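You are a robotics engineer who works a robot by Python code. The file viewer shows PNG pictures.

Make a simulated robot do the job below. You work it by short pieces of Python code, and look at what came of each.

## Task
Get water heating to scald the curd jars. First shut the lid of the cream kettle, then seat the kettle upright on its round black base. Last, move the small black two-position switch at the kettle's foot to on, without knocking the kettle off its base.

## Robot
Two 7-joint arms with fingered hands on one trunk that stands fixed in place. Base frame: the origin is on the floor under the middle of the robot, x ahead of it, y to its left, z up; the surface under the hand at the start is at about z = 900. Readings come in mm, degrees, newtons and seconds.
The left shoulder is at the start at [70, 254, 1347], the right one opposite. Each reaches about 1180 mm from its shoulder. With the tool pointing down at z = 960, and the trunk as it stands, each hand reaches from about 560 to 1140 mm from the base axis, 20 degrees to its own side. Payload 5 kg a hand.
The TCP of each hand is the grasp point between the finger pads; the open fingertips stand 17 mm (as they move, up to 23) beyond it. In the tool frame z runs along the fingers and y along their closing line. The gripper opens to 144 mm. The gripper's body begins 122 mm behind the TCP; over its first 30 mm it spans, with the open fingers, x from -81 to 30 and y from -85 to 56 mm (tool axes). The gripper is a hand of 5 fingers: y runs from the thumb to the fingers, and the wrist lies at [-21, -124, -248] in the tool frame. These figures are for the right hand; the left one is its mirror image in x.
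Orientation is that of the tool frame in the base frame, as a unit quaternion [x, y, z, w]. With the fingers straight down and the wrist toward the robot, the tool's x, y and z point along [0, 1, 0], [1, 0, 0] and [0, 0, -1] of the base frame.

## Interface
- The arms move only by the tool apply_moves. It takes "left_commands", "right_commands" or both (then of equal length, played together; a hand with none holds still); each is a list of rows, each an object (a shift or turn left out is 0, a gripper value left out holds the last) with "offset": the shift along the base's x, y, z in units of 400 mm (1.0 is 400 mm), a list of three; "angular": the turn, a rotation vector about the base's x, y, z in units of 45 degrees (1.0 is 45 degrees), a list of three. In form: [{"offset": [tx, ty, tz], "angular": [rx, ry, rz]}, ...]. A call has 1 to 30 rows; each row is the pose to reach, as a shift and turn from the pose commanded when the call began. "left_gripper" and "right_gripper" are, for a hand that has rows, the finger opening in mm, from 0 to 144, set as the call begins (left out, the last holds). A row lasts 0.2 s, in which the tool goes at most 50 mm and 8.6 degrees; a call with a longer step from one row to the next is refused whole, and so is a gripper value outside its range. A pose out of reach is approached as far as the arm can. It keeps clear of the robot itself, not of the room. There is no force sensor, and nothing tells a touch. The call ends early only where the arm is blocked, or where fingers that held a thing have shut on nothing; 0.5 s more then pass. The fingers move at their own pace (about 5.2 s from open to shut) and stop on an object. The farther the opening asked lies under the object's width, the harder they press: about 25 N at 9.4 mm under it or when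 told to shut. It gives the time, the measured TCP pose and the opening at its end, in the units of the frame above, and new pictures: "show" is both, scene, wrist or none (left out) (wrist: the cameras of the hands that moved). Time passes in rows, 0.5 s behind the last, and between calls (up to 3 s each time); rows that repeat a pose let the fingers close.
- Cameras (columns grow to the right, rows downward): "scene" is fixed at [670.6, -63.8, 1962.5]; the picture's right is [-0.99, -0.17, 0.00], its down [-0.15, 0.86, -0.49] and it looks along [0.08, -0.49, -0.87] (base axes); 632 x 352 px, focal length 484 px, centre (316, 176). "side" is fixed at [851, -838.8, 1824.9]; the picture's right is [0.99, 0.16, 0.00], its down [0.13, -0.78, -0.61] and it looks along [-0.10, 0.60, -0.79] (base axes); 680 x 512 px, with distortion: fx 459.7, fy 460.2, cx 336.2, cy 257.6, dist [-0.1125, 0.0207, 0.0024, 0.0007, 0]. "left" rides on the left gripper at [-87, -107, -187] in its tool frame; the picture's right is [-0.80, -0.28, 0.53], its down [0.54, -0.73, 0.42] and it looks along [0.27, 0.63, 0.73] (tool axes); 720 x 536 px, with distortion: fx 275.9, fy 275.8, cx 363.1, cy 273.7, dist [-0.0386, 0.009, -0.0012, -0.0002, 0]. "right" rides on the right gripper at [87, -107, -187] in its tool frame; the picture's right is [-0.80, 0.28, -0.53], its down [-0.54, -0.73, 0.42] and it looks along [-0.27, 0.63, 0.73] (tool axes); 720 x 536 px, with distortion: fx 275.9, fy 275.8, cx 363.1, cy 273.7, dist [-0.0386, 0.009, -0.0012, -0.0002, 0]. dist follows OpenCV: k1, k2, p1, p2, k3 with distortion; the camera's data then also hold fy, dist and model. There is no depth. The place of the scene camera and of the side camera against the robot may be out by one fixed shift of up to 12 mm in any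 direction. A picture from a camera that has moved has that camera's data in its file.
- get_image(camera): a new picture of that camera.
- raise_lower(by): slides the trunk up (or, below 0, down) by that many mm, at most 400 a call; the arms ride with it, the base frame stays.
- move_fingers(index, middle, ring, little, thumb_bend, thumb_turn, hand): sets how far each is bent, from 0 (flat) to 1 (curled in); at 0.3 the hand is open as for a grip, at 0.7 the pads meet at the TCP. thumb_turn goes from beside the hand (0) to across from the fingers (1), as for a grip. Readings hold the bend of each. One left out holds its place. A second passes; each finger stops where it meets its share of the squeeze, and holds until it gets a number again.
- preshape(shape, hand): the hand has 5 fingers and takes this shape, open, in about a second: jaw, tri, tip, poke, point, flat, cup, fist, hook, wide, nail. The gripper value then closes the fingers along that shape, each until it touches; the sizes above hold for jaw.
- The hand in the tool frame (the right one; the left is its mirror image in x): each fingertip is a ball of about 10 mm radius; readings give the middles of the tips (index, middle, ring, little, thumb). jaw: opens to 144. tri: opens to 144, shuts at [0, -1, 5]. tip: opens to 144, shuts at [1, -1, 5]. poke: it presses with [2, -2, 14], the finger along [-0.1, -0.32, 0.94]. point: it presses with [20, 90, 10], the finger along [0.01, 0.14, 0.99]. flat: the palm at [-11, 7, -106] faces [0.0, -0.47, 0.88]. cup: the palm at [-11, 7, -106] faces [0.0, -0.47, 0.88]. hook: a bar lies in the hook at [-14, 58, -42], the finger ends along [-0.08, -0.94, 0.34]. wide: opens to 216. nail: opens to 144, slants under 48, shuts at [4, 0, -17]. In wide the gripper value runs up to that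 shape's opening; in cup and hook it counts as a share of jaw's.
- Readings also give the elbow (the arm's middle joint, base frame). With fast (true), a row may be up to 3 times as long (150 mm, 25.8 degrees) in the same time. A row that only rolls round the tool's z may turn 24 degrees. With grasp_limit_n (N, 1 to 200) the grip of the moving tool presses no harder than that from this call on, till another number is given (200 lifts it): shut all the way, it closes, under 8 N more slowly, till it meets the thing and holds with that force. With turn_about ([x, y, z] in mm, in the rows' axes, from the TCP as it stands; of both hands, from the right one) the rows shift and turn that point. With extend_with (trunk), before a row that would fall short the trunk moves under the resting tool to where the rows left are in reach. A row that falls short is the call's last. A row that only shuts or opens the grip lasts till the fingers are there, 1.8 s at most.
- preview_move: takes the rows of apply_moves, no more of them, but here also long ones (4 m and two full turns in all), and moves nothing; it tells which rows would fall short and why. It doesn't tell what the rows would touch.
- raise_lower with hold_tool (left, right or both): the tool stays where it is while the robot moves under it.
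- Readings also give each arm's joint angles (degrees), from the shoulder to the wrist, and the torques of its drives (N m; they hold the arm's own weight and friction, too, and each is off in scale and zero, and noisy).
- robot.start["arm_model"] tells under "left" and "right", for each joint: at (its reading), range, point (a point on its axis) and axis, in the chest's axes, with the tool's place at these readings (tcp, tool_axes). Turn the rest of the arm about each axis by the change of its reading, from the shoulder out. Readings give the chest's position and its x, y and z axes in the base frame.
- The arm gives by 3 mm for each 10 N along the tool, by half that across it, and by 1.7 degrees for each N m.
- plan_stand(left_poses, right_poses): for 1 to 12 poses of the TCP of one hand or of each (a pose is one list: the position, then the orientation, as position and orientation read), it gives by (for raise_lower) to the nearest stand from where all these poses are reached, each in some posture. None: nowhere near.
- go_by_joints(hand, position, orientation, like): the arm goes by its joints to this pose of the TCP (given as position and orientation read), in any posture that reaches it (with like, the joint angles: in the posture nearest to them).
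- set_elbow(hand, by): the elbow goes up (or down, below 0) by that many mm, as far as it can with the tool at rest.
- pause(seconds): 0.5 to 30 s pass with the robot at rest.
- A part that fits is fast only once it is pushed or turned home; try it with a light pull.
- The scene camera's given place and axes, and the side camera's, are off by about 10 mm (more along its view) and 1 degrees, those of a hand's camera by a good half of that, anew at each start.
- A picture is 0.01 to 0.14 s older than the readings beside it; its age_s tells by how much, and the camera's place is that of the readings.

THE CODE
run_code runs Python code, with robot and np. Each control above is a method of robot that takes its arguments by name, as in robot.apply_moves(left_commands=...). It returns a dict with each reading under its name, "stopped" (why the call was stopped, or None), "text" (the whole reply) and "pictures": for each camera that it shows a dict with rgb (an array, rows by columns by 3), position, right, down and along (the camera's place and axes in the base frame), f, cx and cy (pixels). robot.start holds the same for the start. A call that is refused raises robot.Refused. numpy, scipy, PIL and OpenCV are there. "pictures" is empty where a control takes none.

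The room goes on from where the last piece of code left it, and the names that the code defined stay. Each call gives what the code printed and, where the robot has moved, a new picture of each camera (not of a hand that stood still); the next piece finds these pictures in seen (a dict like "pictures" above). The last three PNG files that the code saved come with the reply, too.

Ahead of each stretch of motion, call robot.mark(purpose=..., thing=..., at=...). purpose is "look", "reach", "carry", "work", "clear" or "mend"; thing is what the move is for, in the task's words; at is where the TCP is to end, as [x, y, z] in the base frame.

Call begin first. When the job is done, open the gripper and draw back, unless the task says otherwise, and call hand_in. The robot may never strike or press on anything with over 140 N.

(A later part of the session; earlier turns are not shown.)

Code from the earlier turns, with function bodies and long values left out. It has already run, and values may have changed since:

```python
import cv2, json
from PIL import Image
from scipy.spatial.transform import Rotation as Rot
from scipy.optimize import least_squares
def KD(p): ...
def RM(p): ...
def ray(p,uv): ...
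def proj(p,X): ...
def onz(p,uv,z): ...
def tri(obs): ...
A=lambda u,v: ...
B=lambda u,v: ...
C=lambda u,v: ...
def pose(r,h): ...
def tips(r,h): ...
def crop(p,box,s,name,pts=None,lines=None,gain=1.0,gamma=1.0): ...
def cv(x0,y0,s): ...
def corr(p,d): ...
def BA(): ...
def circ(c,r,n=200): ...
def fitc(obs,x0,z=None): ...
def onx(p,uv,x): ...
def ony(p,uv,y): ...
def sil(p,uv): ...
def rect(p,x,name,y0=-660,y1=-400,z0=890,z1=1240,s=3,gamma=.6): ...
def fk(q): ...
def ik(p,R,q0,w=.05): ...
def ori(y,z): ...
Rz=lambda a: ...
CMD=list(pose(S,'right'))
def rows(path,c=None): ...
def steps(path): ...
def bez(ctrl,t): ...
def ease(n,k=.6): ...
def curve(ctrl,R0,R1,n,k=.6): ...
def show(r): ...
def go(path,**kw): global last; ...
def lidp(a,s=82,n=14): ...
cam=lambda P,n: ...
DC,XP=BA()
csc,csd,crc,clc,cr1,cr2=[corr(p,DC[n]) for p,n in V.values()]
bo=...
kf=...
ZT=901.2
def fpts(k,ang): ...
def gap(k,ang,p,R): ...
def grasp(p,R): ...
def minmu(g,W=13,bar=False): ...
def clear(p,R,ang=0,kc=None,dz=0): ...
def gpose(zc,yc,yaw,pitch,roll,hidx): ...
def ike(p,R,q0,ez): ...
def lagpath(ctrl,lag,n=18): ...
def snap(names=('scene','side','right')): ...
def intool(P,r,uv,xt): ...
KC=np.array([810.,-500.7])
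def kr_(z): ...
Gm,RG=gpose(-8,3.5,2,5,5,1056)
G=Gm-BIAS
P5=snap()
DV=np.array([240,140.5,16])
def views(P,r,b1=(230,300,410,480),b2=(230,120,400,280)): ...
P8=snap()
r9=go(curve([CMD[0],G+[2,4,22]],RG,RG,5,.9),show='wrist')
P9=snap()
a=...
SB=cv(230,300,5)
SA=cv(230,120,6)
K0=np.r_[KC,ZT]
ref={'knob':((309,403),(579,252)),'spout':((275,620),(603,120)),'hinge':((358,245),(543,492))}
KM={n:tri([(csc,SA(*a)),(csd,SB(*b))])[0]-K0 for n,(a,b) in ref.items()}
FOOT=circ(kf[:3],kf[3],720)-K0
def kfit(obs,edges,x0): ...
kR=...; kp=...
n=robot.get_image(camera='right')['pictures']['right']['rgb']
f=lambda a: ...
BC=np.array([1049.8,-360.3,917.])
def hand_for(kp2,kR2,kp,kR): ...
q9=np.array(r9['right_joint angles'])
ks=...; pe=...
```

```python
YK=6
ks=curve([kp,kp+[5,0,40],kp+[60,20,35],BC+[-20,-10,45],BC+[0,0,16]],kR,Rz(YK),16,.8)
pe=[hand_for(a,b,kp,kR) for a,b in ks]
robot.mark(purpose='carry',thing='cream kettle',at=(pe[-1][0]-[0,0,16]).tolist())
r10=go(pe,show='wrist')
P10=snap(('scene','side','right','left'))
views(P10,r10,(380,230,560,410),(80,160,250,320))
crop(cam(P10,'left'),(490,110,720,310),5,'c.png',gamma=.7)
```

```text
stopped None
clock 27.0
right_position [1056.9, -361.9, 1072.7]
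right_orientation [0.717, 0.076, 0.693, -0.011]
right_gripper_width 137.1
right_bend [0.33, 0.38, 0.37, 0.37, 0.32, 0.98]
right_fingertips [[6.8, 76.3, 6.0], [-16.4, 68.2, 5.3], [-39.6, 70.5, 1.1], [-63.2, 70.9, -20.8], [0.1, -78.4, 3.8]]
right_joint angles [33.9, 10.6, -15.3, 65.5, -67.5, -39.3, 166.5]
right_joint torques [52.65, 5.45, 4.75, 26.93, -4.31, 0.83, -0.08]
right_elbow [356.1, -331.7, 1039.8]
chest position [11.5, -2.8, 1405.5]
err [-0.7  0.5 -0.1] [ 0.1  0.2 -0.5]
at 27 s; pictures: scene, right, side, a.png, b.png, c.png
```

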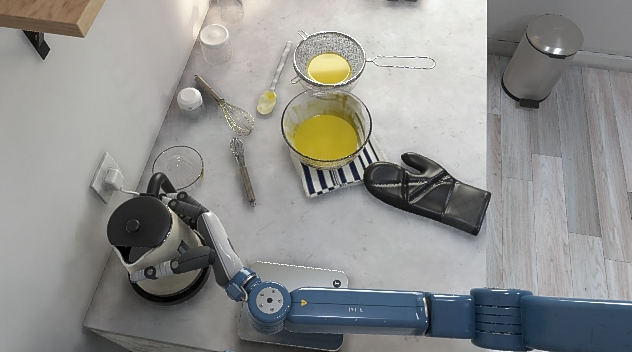

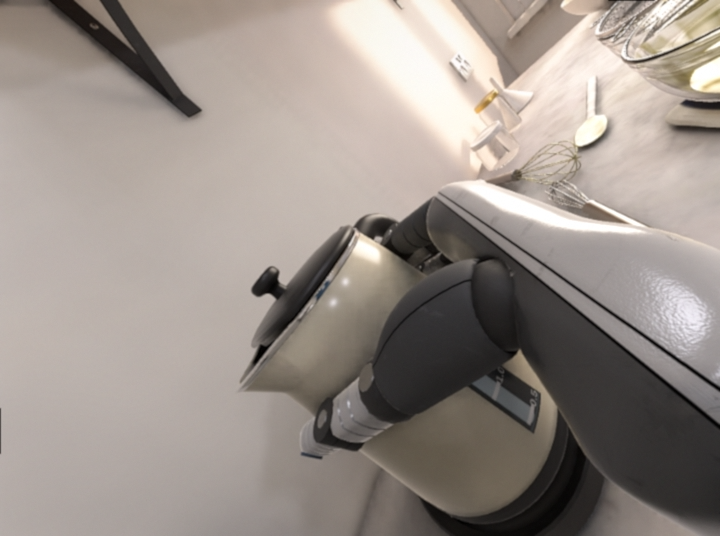

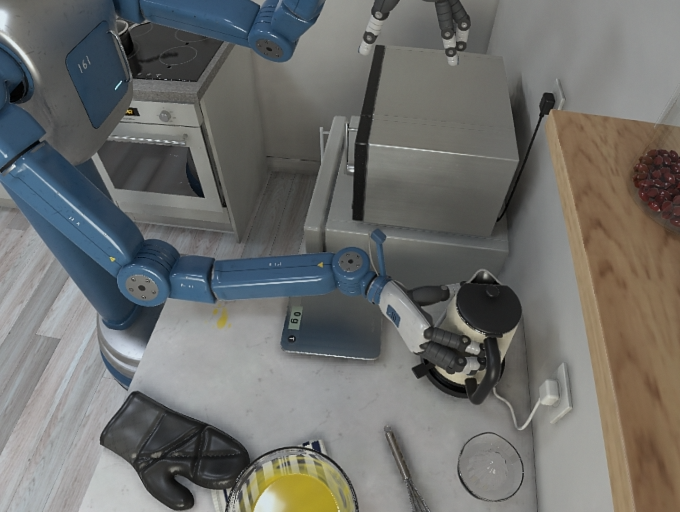

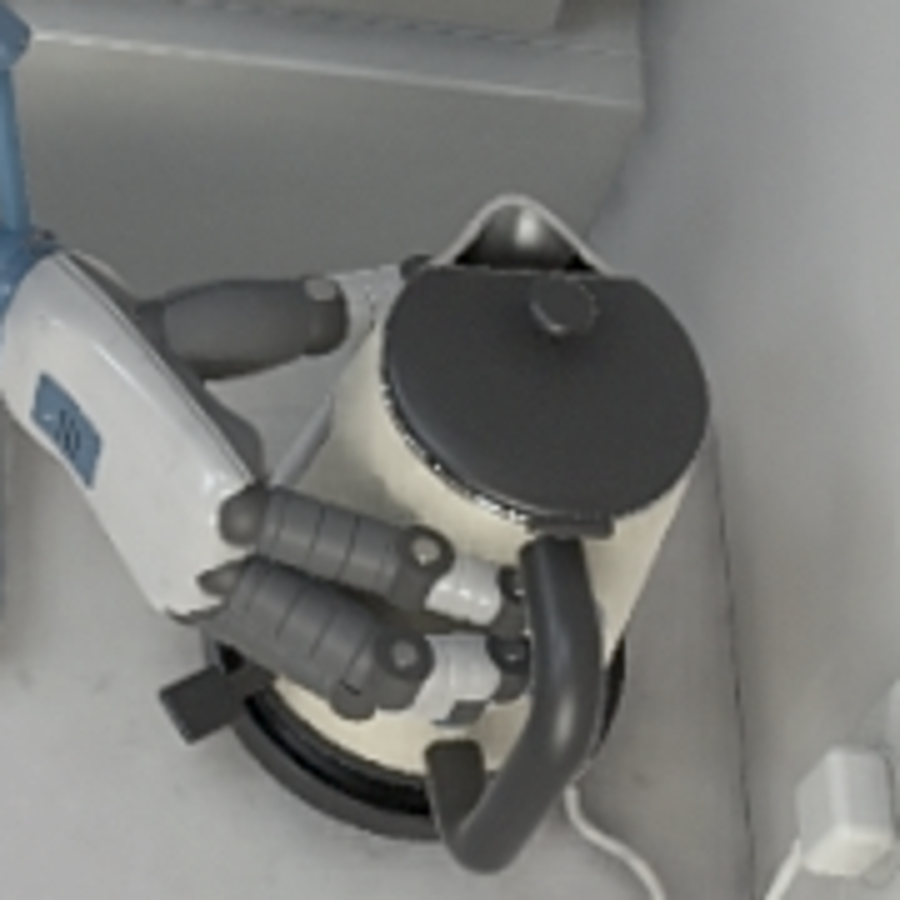

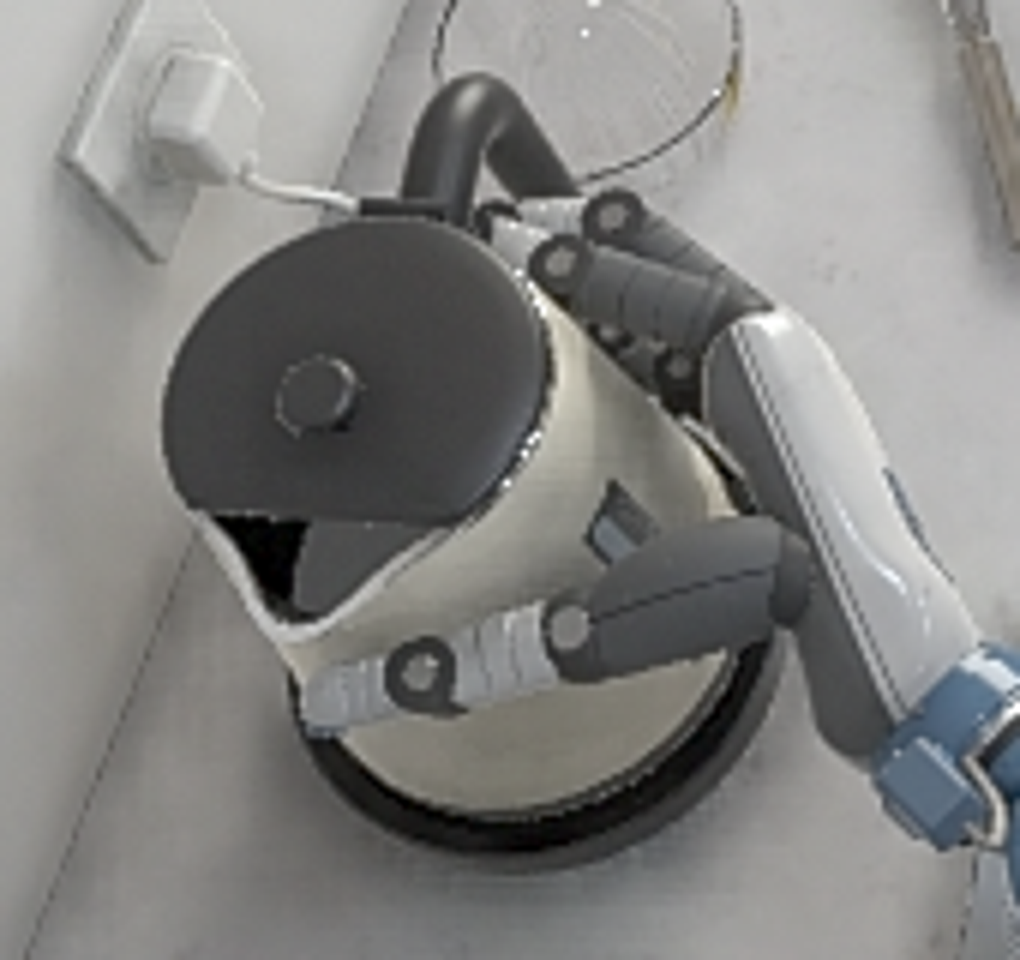

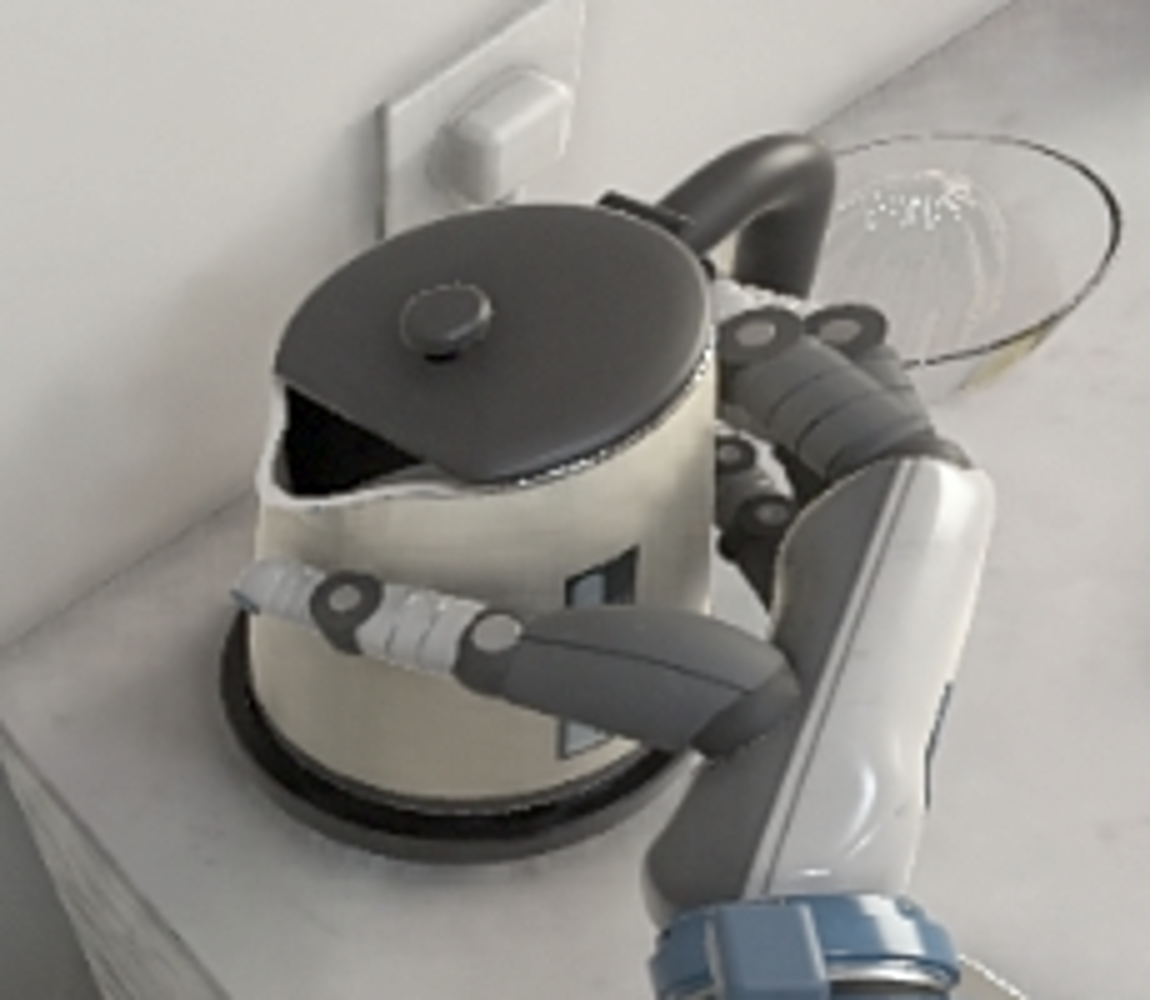

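```python
TB=cv(380,230,5);TA=cv(80,160,6);TL=cv(490,110,5);cl=cam(P10,'left')
kp,kR=kfit([(csc,'knob',TA(316,396)),(csc,'spout',TA(288,640)),(csc,'hinge',TA(402,208)),(csd,'knob',TB(564,308)),(csd,'spout',TB(512,197)),(csd,'hinge',TB(571,527)),(csd,'pb',TB(189,743)),(csd,'pl',TB(158,691))],
 [(csc,[TA(500,822),TA(650,768),TA(400,795)]),(csd,[TB(400,782),TB(320,744)])],np.r_[BC+[0,0,16],0,0,6])
LL=[kp+kR.apply(FOOT),circ(bo[:3],bo[3])];PP=np.array([kp+kR.apply(v) for v in KM.values()]+[XP['o1']])
crop(cl,(490,110,720,310),5,'c.png',PP,LL,gamma=.6)
crop(cam(P10,'right'),(220,200,640,536),2.5,'a.png',PP[:-1],LL,gamma=.6)
crop(cam(P10,'scene'),(80,160,250,320),6,'b.png',PP,LL,gamma=.6)
```

```text
kettle [1046.  -360.7  930.5    0.8    1.8    6.1] res [-0.3  0.2  0.6 -0.4  0.   0.7 -0.4 -0.2  0.5  0.1  0.2  0.4 -0.  -0.2 -0.2  0.1  0.4  0.2  0.1  0.5  0.1]
at 27 s; pictures: c.png, a.png, b.png
```

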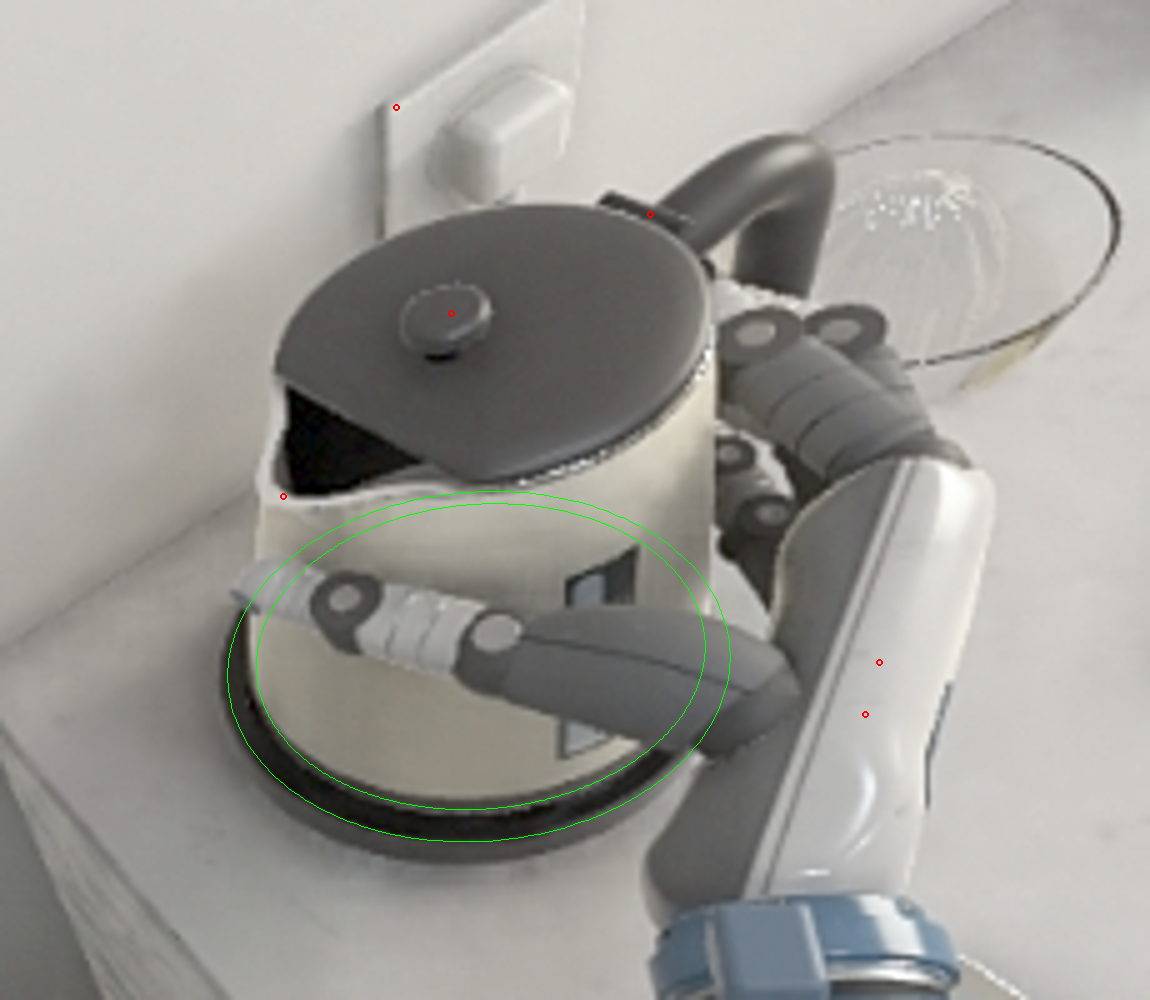

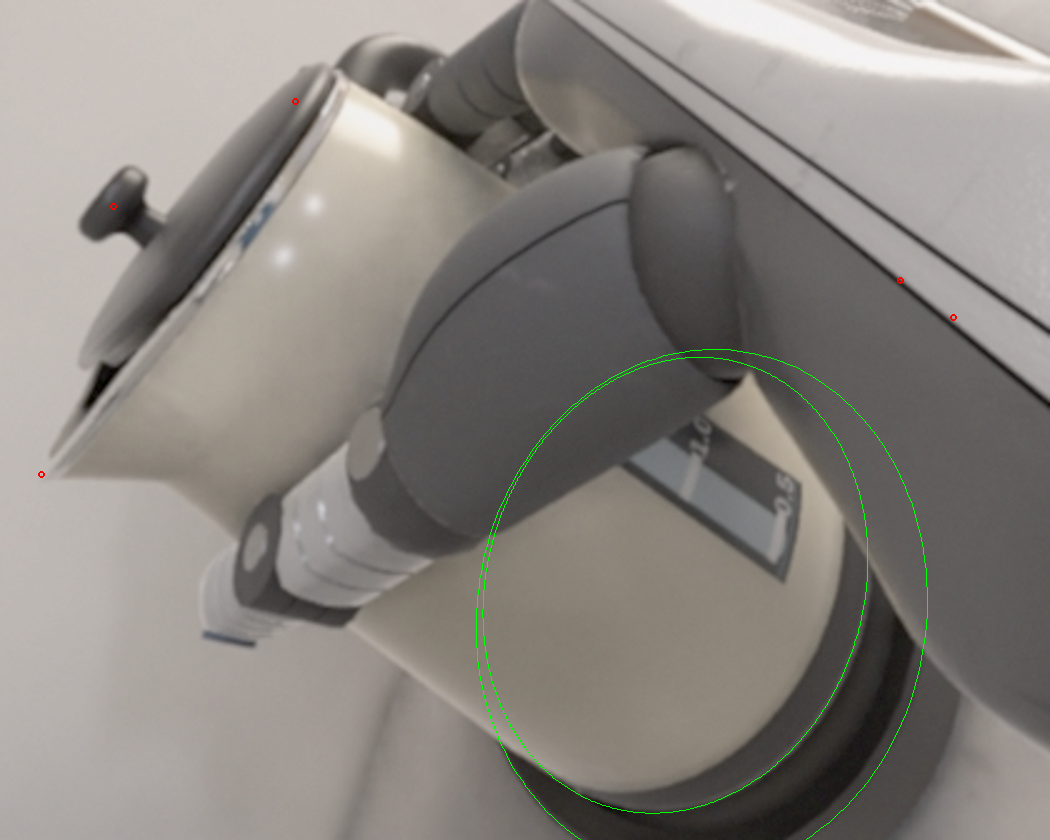

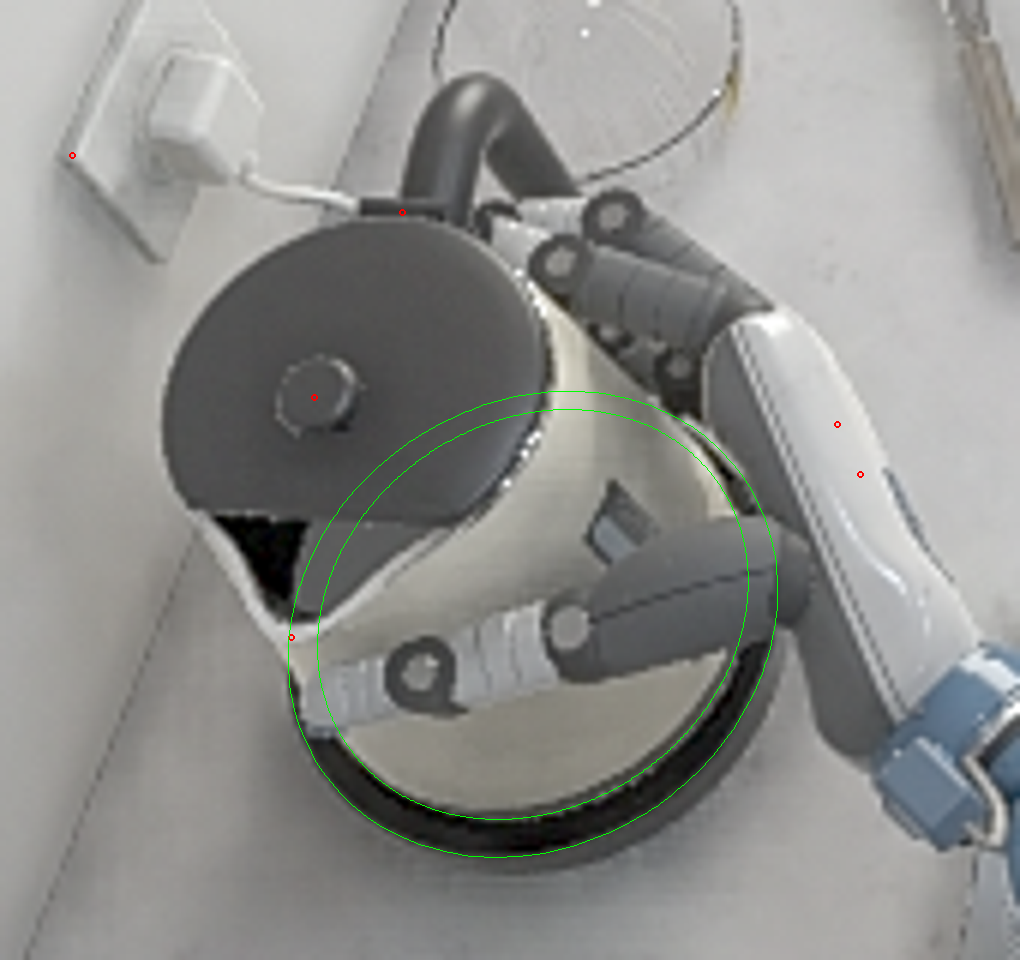

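```python
kR2=Rot.from_rotvec([0.2,0.5,0],degrees=True)*Rz(6.1)
ks=curve([kp,BC+[-.8,-.8,8],BC+[-.8,-.8,-3]],kR,kR2,6,.8)
pf=[hand_for(a,b,kp,kR) for a,b in ks]
t=robot.preview_move(right_commands=rows(pf))['text'];print(t,pf[-1][0])
if t.startswith('every'):
    robot.mark(purpose='carry',thing='cream kettle',at=pf[-1][0].tolist())
    r11=go(pf)
    P11=snap(('scene','side','right','left'))
    views(P11,r11,(380,230,560,410),(80,160,250,320))
    crop(cam(P11,'right'),(220,200,640,536),2.5,'c.png',gamma=.6)
```

```text
every row is in reach
right fingertips at the last pose, as now bent (base frame): [[1072.0, -435.0, 1072.0], [1070.0, -429.0, 1049.0], [1066.0, -433.0, 1025.0], [1044.0, -440.0, 1003.0], [1050.0, -283.0, 1050.0]] [1057.4 -361.6 1056.6]
stopped None
clock 28.7
right_position [1056.0, -361.9, 1057.7]
right_orientation [0.708, 0.079, 0.701, -0.01]
right_gripper_width 137.7
right_bend [0.32, 0.38, 0.38, 0.37, 0.32, 0.98]
right_fingertips [[6.8, 76.3, 6.0], [-16.4, 68.2, 5.3], [-39.6, 70.5, 1.1], [-63.2, 70.9, -20.8], [0.1, -78.4, 3.8]]
right_joint angles [32.9, 4.2, -4.9, 62.6, -81.5, -32.0, 170.5]
right_joint torques [48.95, 4.98, 0.09, 25.92, -3.23, 0.09, -0.12]
right_elbow [353.0, -285.2, 1034.7]
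chest position [11.6, -1.7, 1405.8]
err [-1.4 -0.3  1.1] [ 0.3  0.1 -0.3]
at 29 s; pictures: scene, right, side, a.png, b.png, c.png
```

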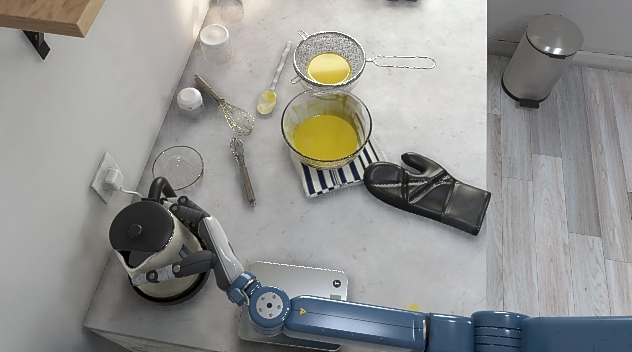

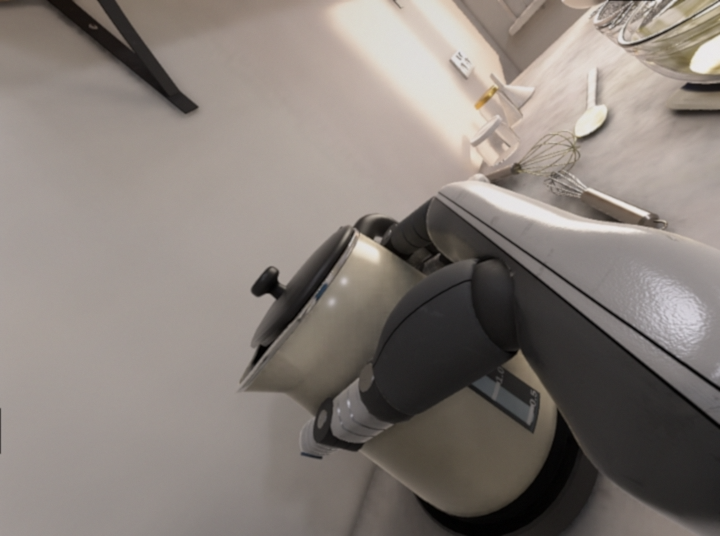

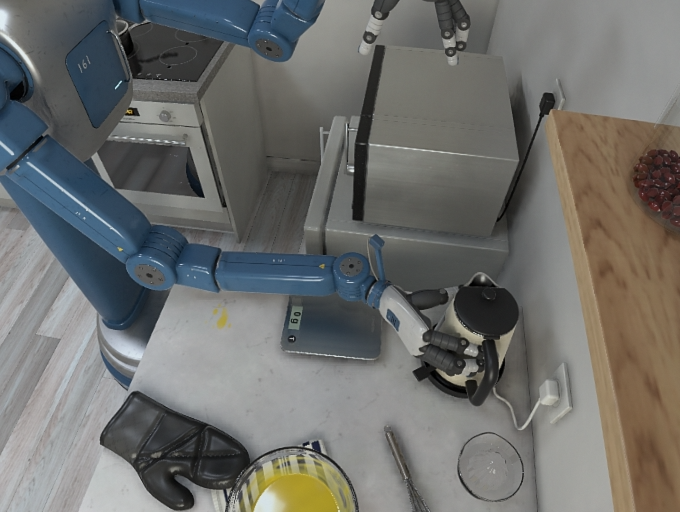

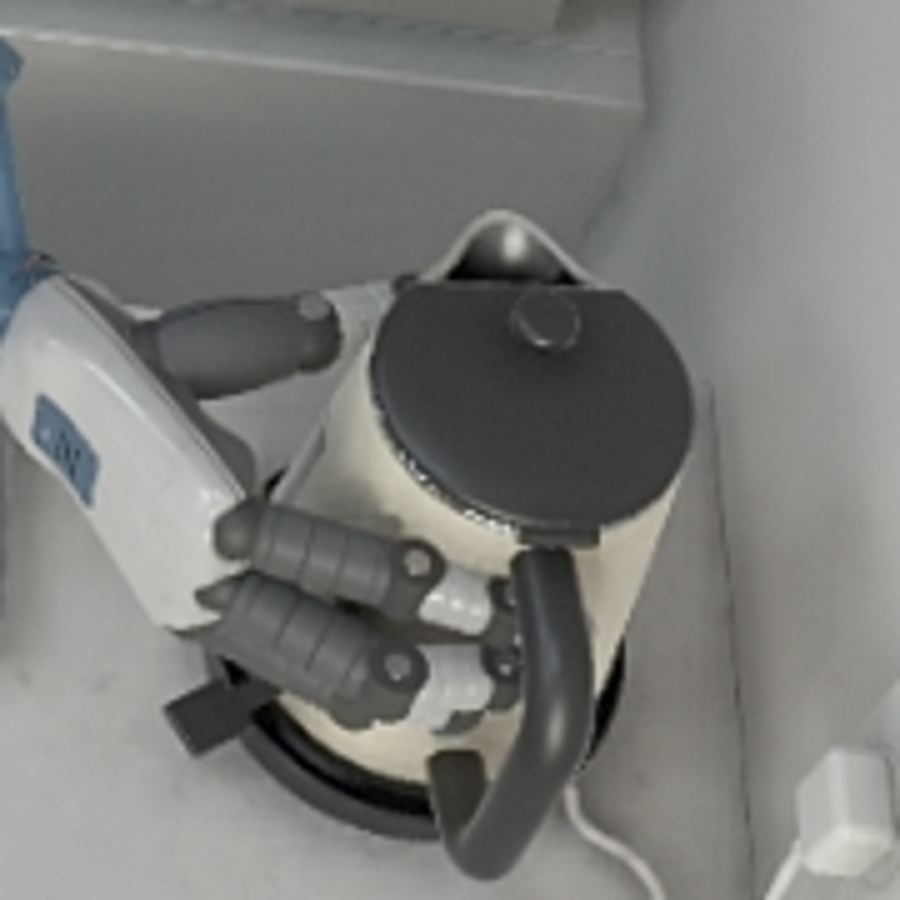

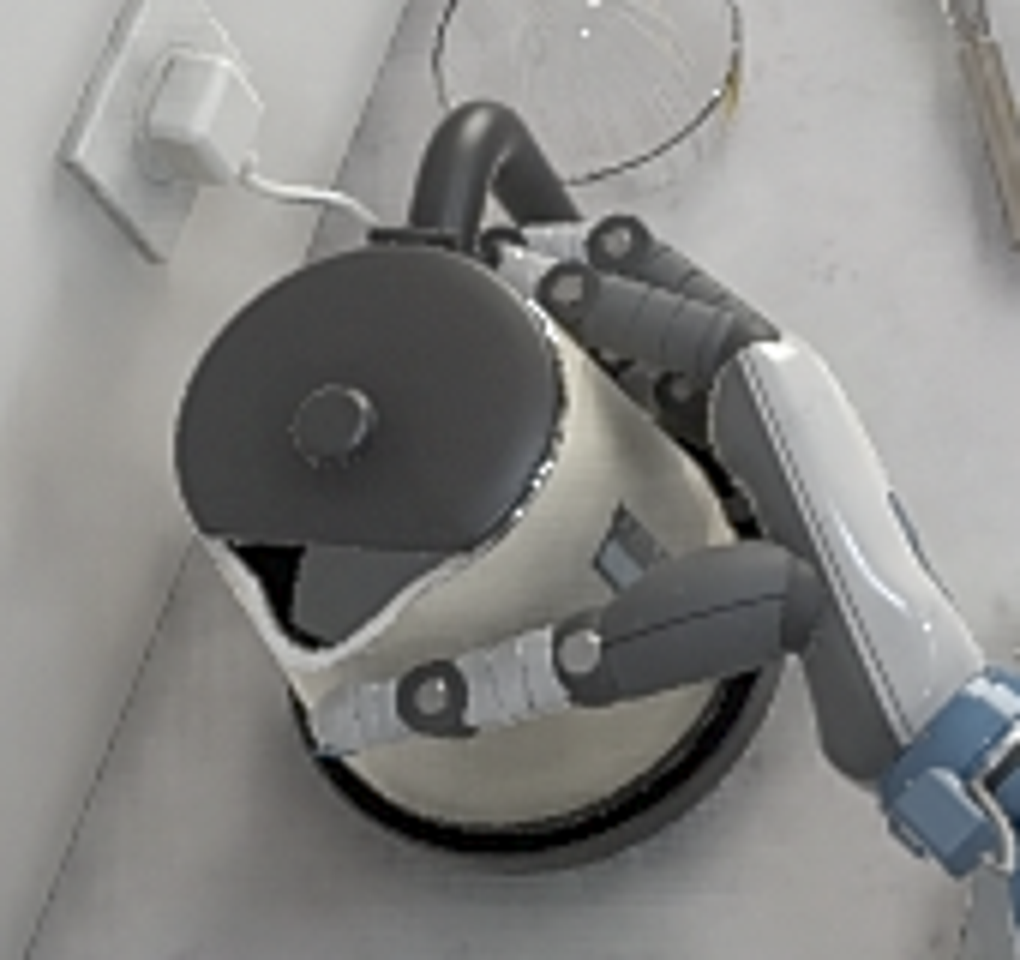

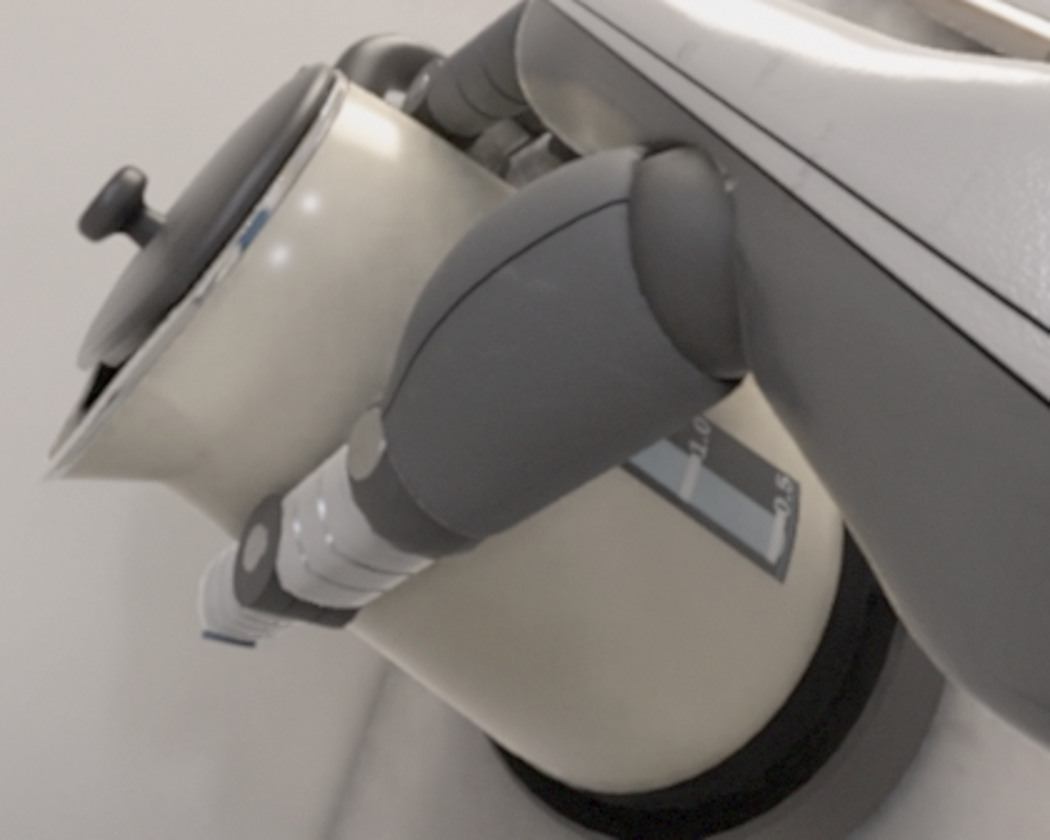

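```python
pg=curve([CMD[0],CMD[0]+[0.3,0,-4]],CMD[1],CMD[1],2,.5)
t=robot.preview_move(right_commands=rows(pg))['text'];print(t)
if t.startswith('every'):
    r12=go(pg)
    P12=snap(('scene','side','right','left'))
    views(P12,r12,(380,230,560,410),(80,160,250,320))
    crop(cam(P12,'right'),(220,200,640,536),2.5,'c.png',gamma=.6)
```

```text
every row is in reach
right fingertips at the last pose, as now bent (base frame): [[1072.0, -435.0, 1068.0], [1071.0, -429.0, 1045.0], [1066.0, -433.0, 1021.0], [1044.0, -440.0, 999.0], [1050.0, -283.0, 1046.0]]
stopped None
clock 29.6
right_position [1055.2, -362.2, 1057.9]
right_orientation [0.708, 0.081, 0.701, -0.008]
right_gripper_width 137.6
right_bend [0.32, 0.38, 0.38, 0.37, 0.32, 0.97]
right_fingertips [[8.0, 76.9, 5.7], [-16.4, 68.2, 5.3], [-39.3, 69.2, 1.8], [-62.0, 70.9, -21.1], [1.1, -79.2, 3.8]]
right_joint angles [32.9, -0.6, 3.5, 62.0, -89.6, -26.7, 170.1]
right_joint torques [39.78, 0.4, -3.41, 20.0, -1.87, 0.32, -0.51]
right_elbow [355.9, -252.3, 1031.9]
chest position [10.3, -1.6, 1406.4]
err [-2.5 -0.6  5.3] [-0.   0.1 -0.3]
at 30 s; pictures: scene, side, a.png, b.png, c.png
```

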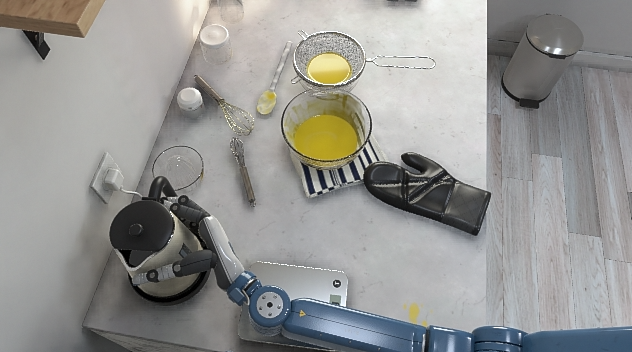

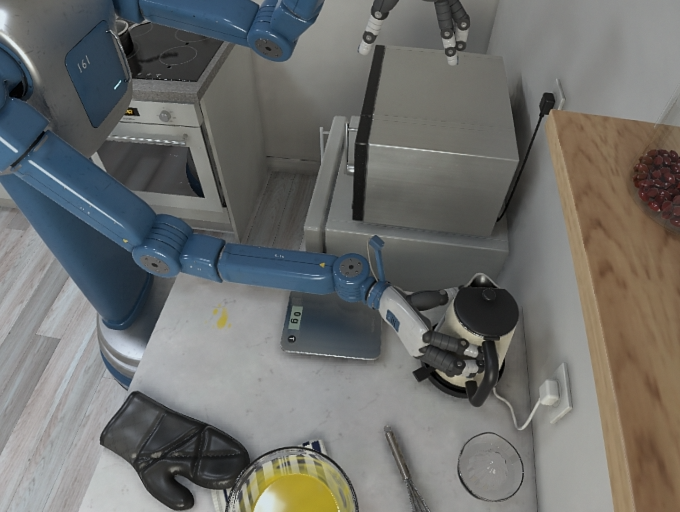

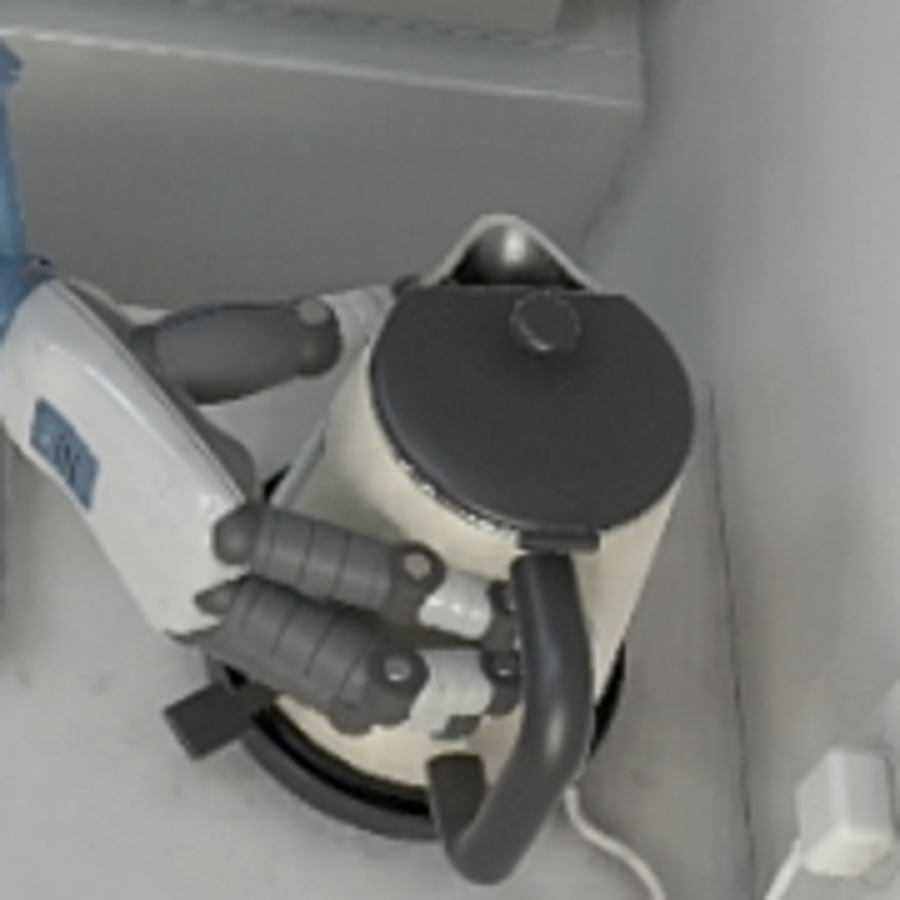

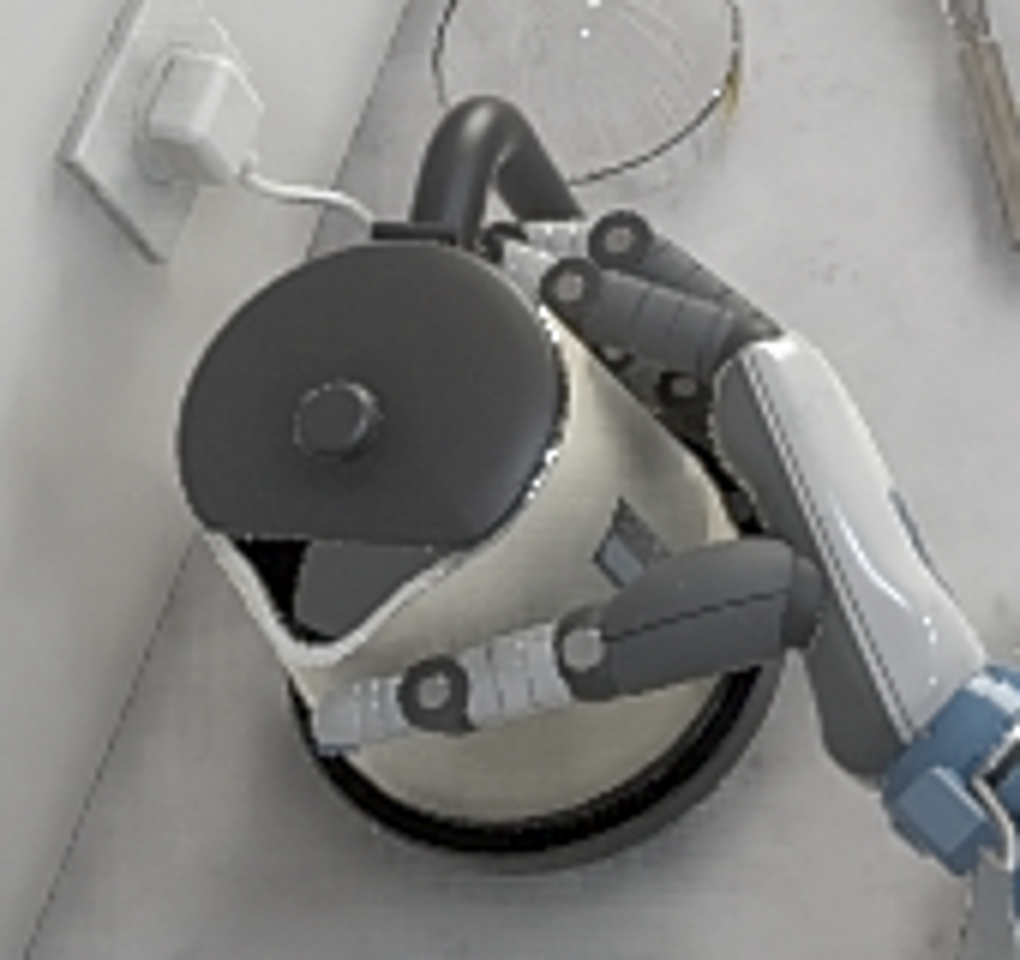

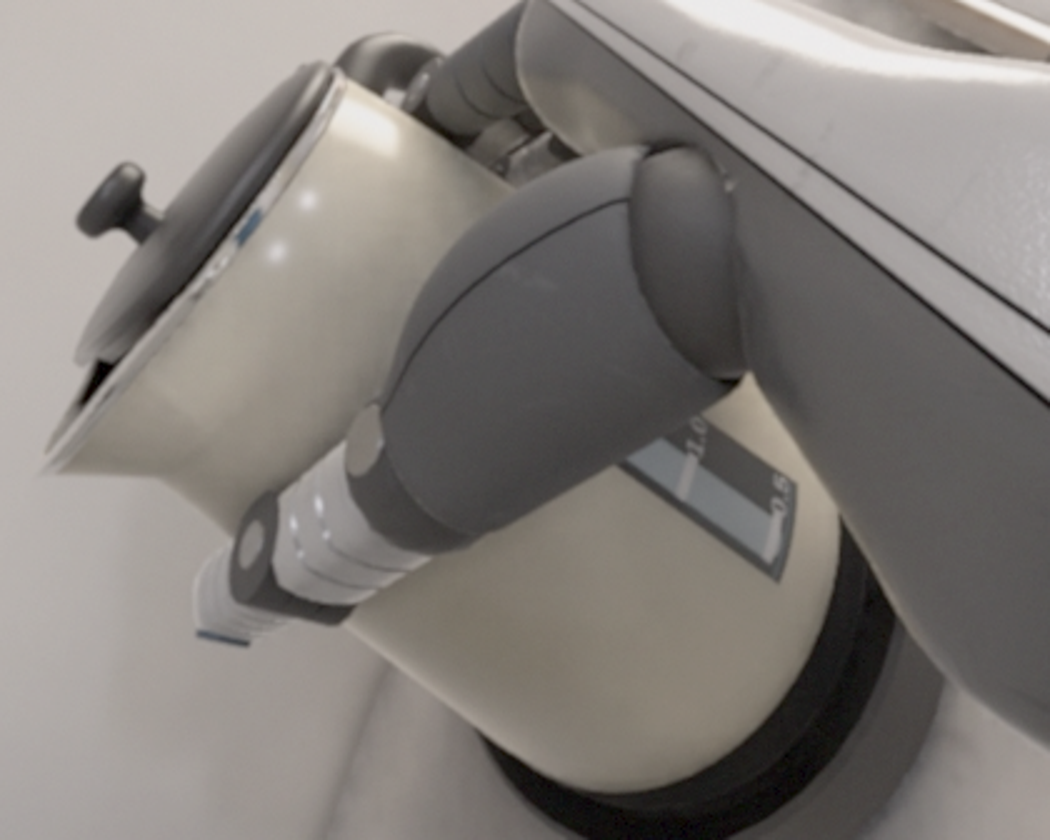

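```python
ims=[]
for c in(crc,cr1,cr2,csc,csd,cam(P5,'scene')):
    u,v=proj(c,XP['switch']+[6,3,0])[0].round().astype(int);print(u-22,v-22)
    ims.append(np.array(crop(c,(u-22,v-22,u+22,v+22),10,None,gamma=.7)))
Image.fromarray(np.vstack([np.hstack(ims[:3]),np.hstack(ims[3:])])).save('a.png')
```

```text
287 258
246 352
326 319
308 186
272 396
308 186
at 30 s; pictures: a.png
```

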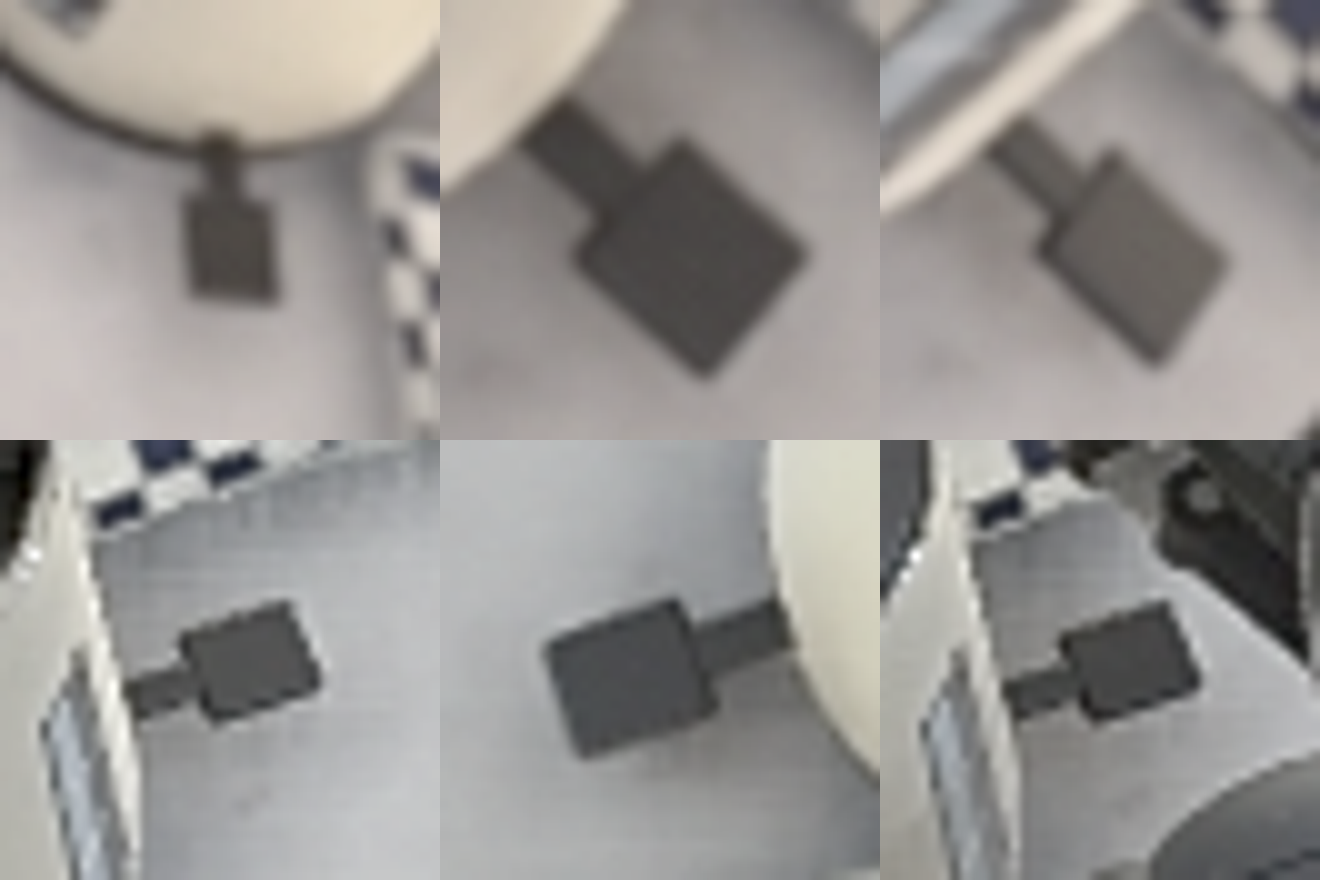

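```python
robot.mark(purpose='clear',thing='cream kettle',at=(CMD[0]+[-80,-10,6]).tolist())
r13=go([(CMD[0]+[-1,1,2],CMD[1])]*4,right_gripper=157)
P13=snap(('scene','side','right','left'))
views(P13,r13,(380,230,560,410),(80,160,250,320))
crop(cam(P13,'left'),(490,110,720,310),5,'c.png',gamma=.7)
```

```text
stopped None
clock 31.0
right_position [1055.4, -360.3, 1056.2]
right_orientation [0.709, 0.08, 0.7, -0.009]
right_gripper_width 160.8
right_bend [0.28, 0.28, 0.27, 0.27, 0.13, 0.99]
right_fingertips [[7.8, 89.8, -0.2], [-15.9, 88.3, 1.9], [-39.2, 88.4, -3.4], [-61.2, 82.6, -27.4], [0.1, -91.6, -2.4]]
right_joint angles [32.7, 0.3, 1.8, 62.3, -87.7, -27.9, 169.9]
right_joint torques [40.18, 1.5, -1.77, 20.63, -1.96, 0.18, -0.54]
right_elbow [352.7, -258.9, 1028.9]
chest position [10.2, -1.4, 1406.2]
err [-1.3  0.3  1.6] [ 0.1  0.2 -0.3]
at 31 s; pictures: scene, right, side, a.png, b.png, c.png
```

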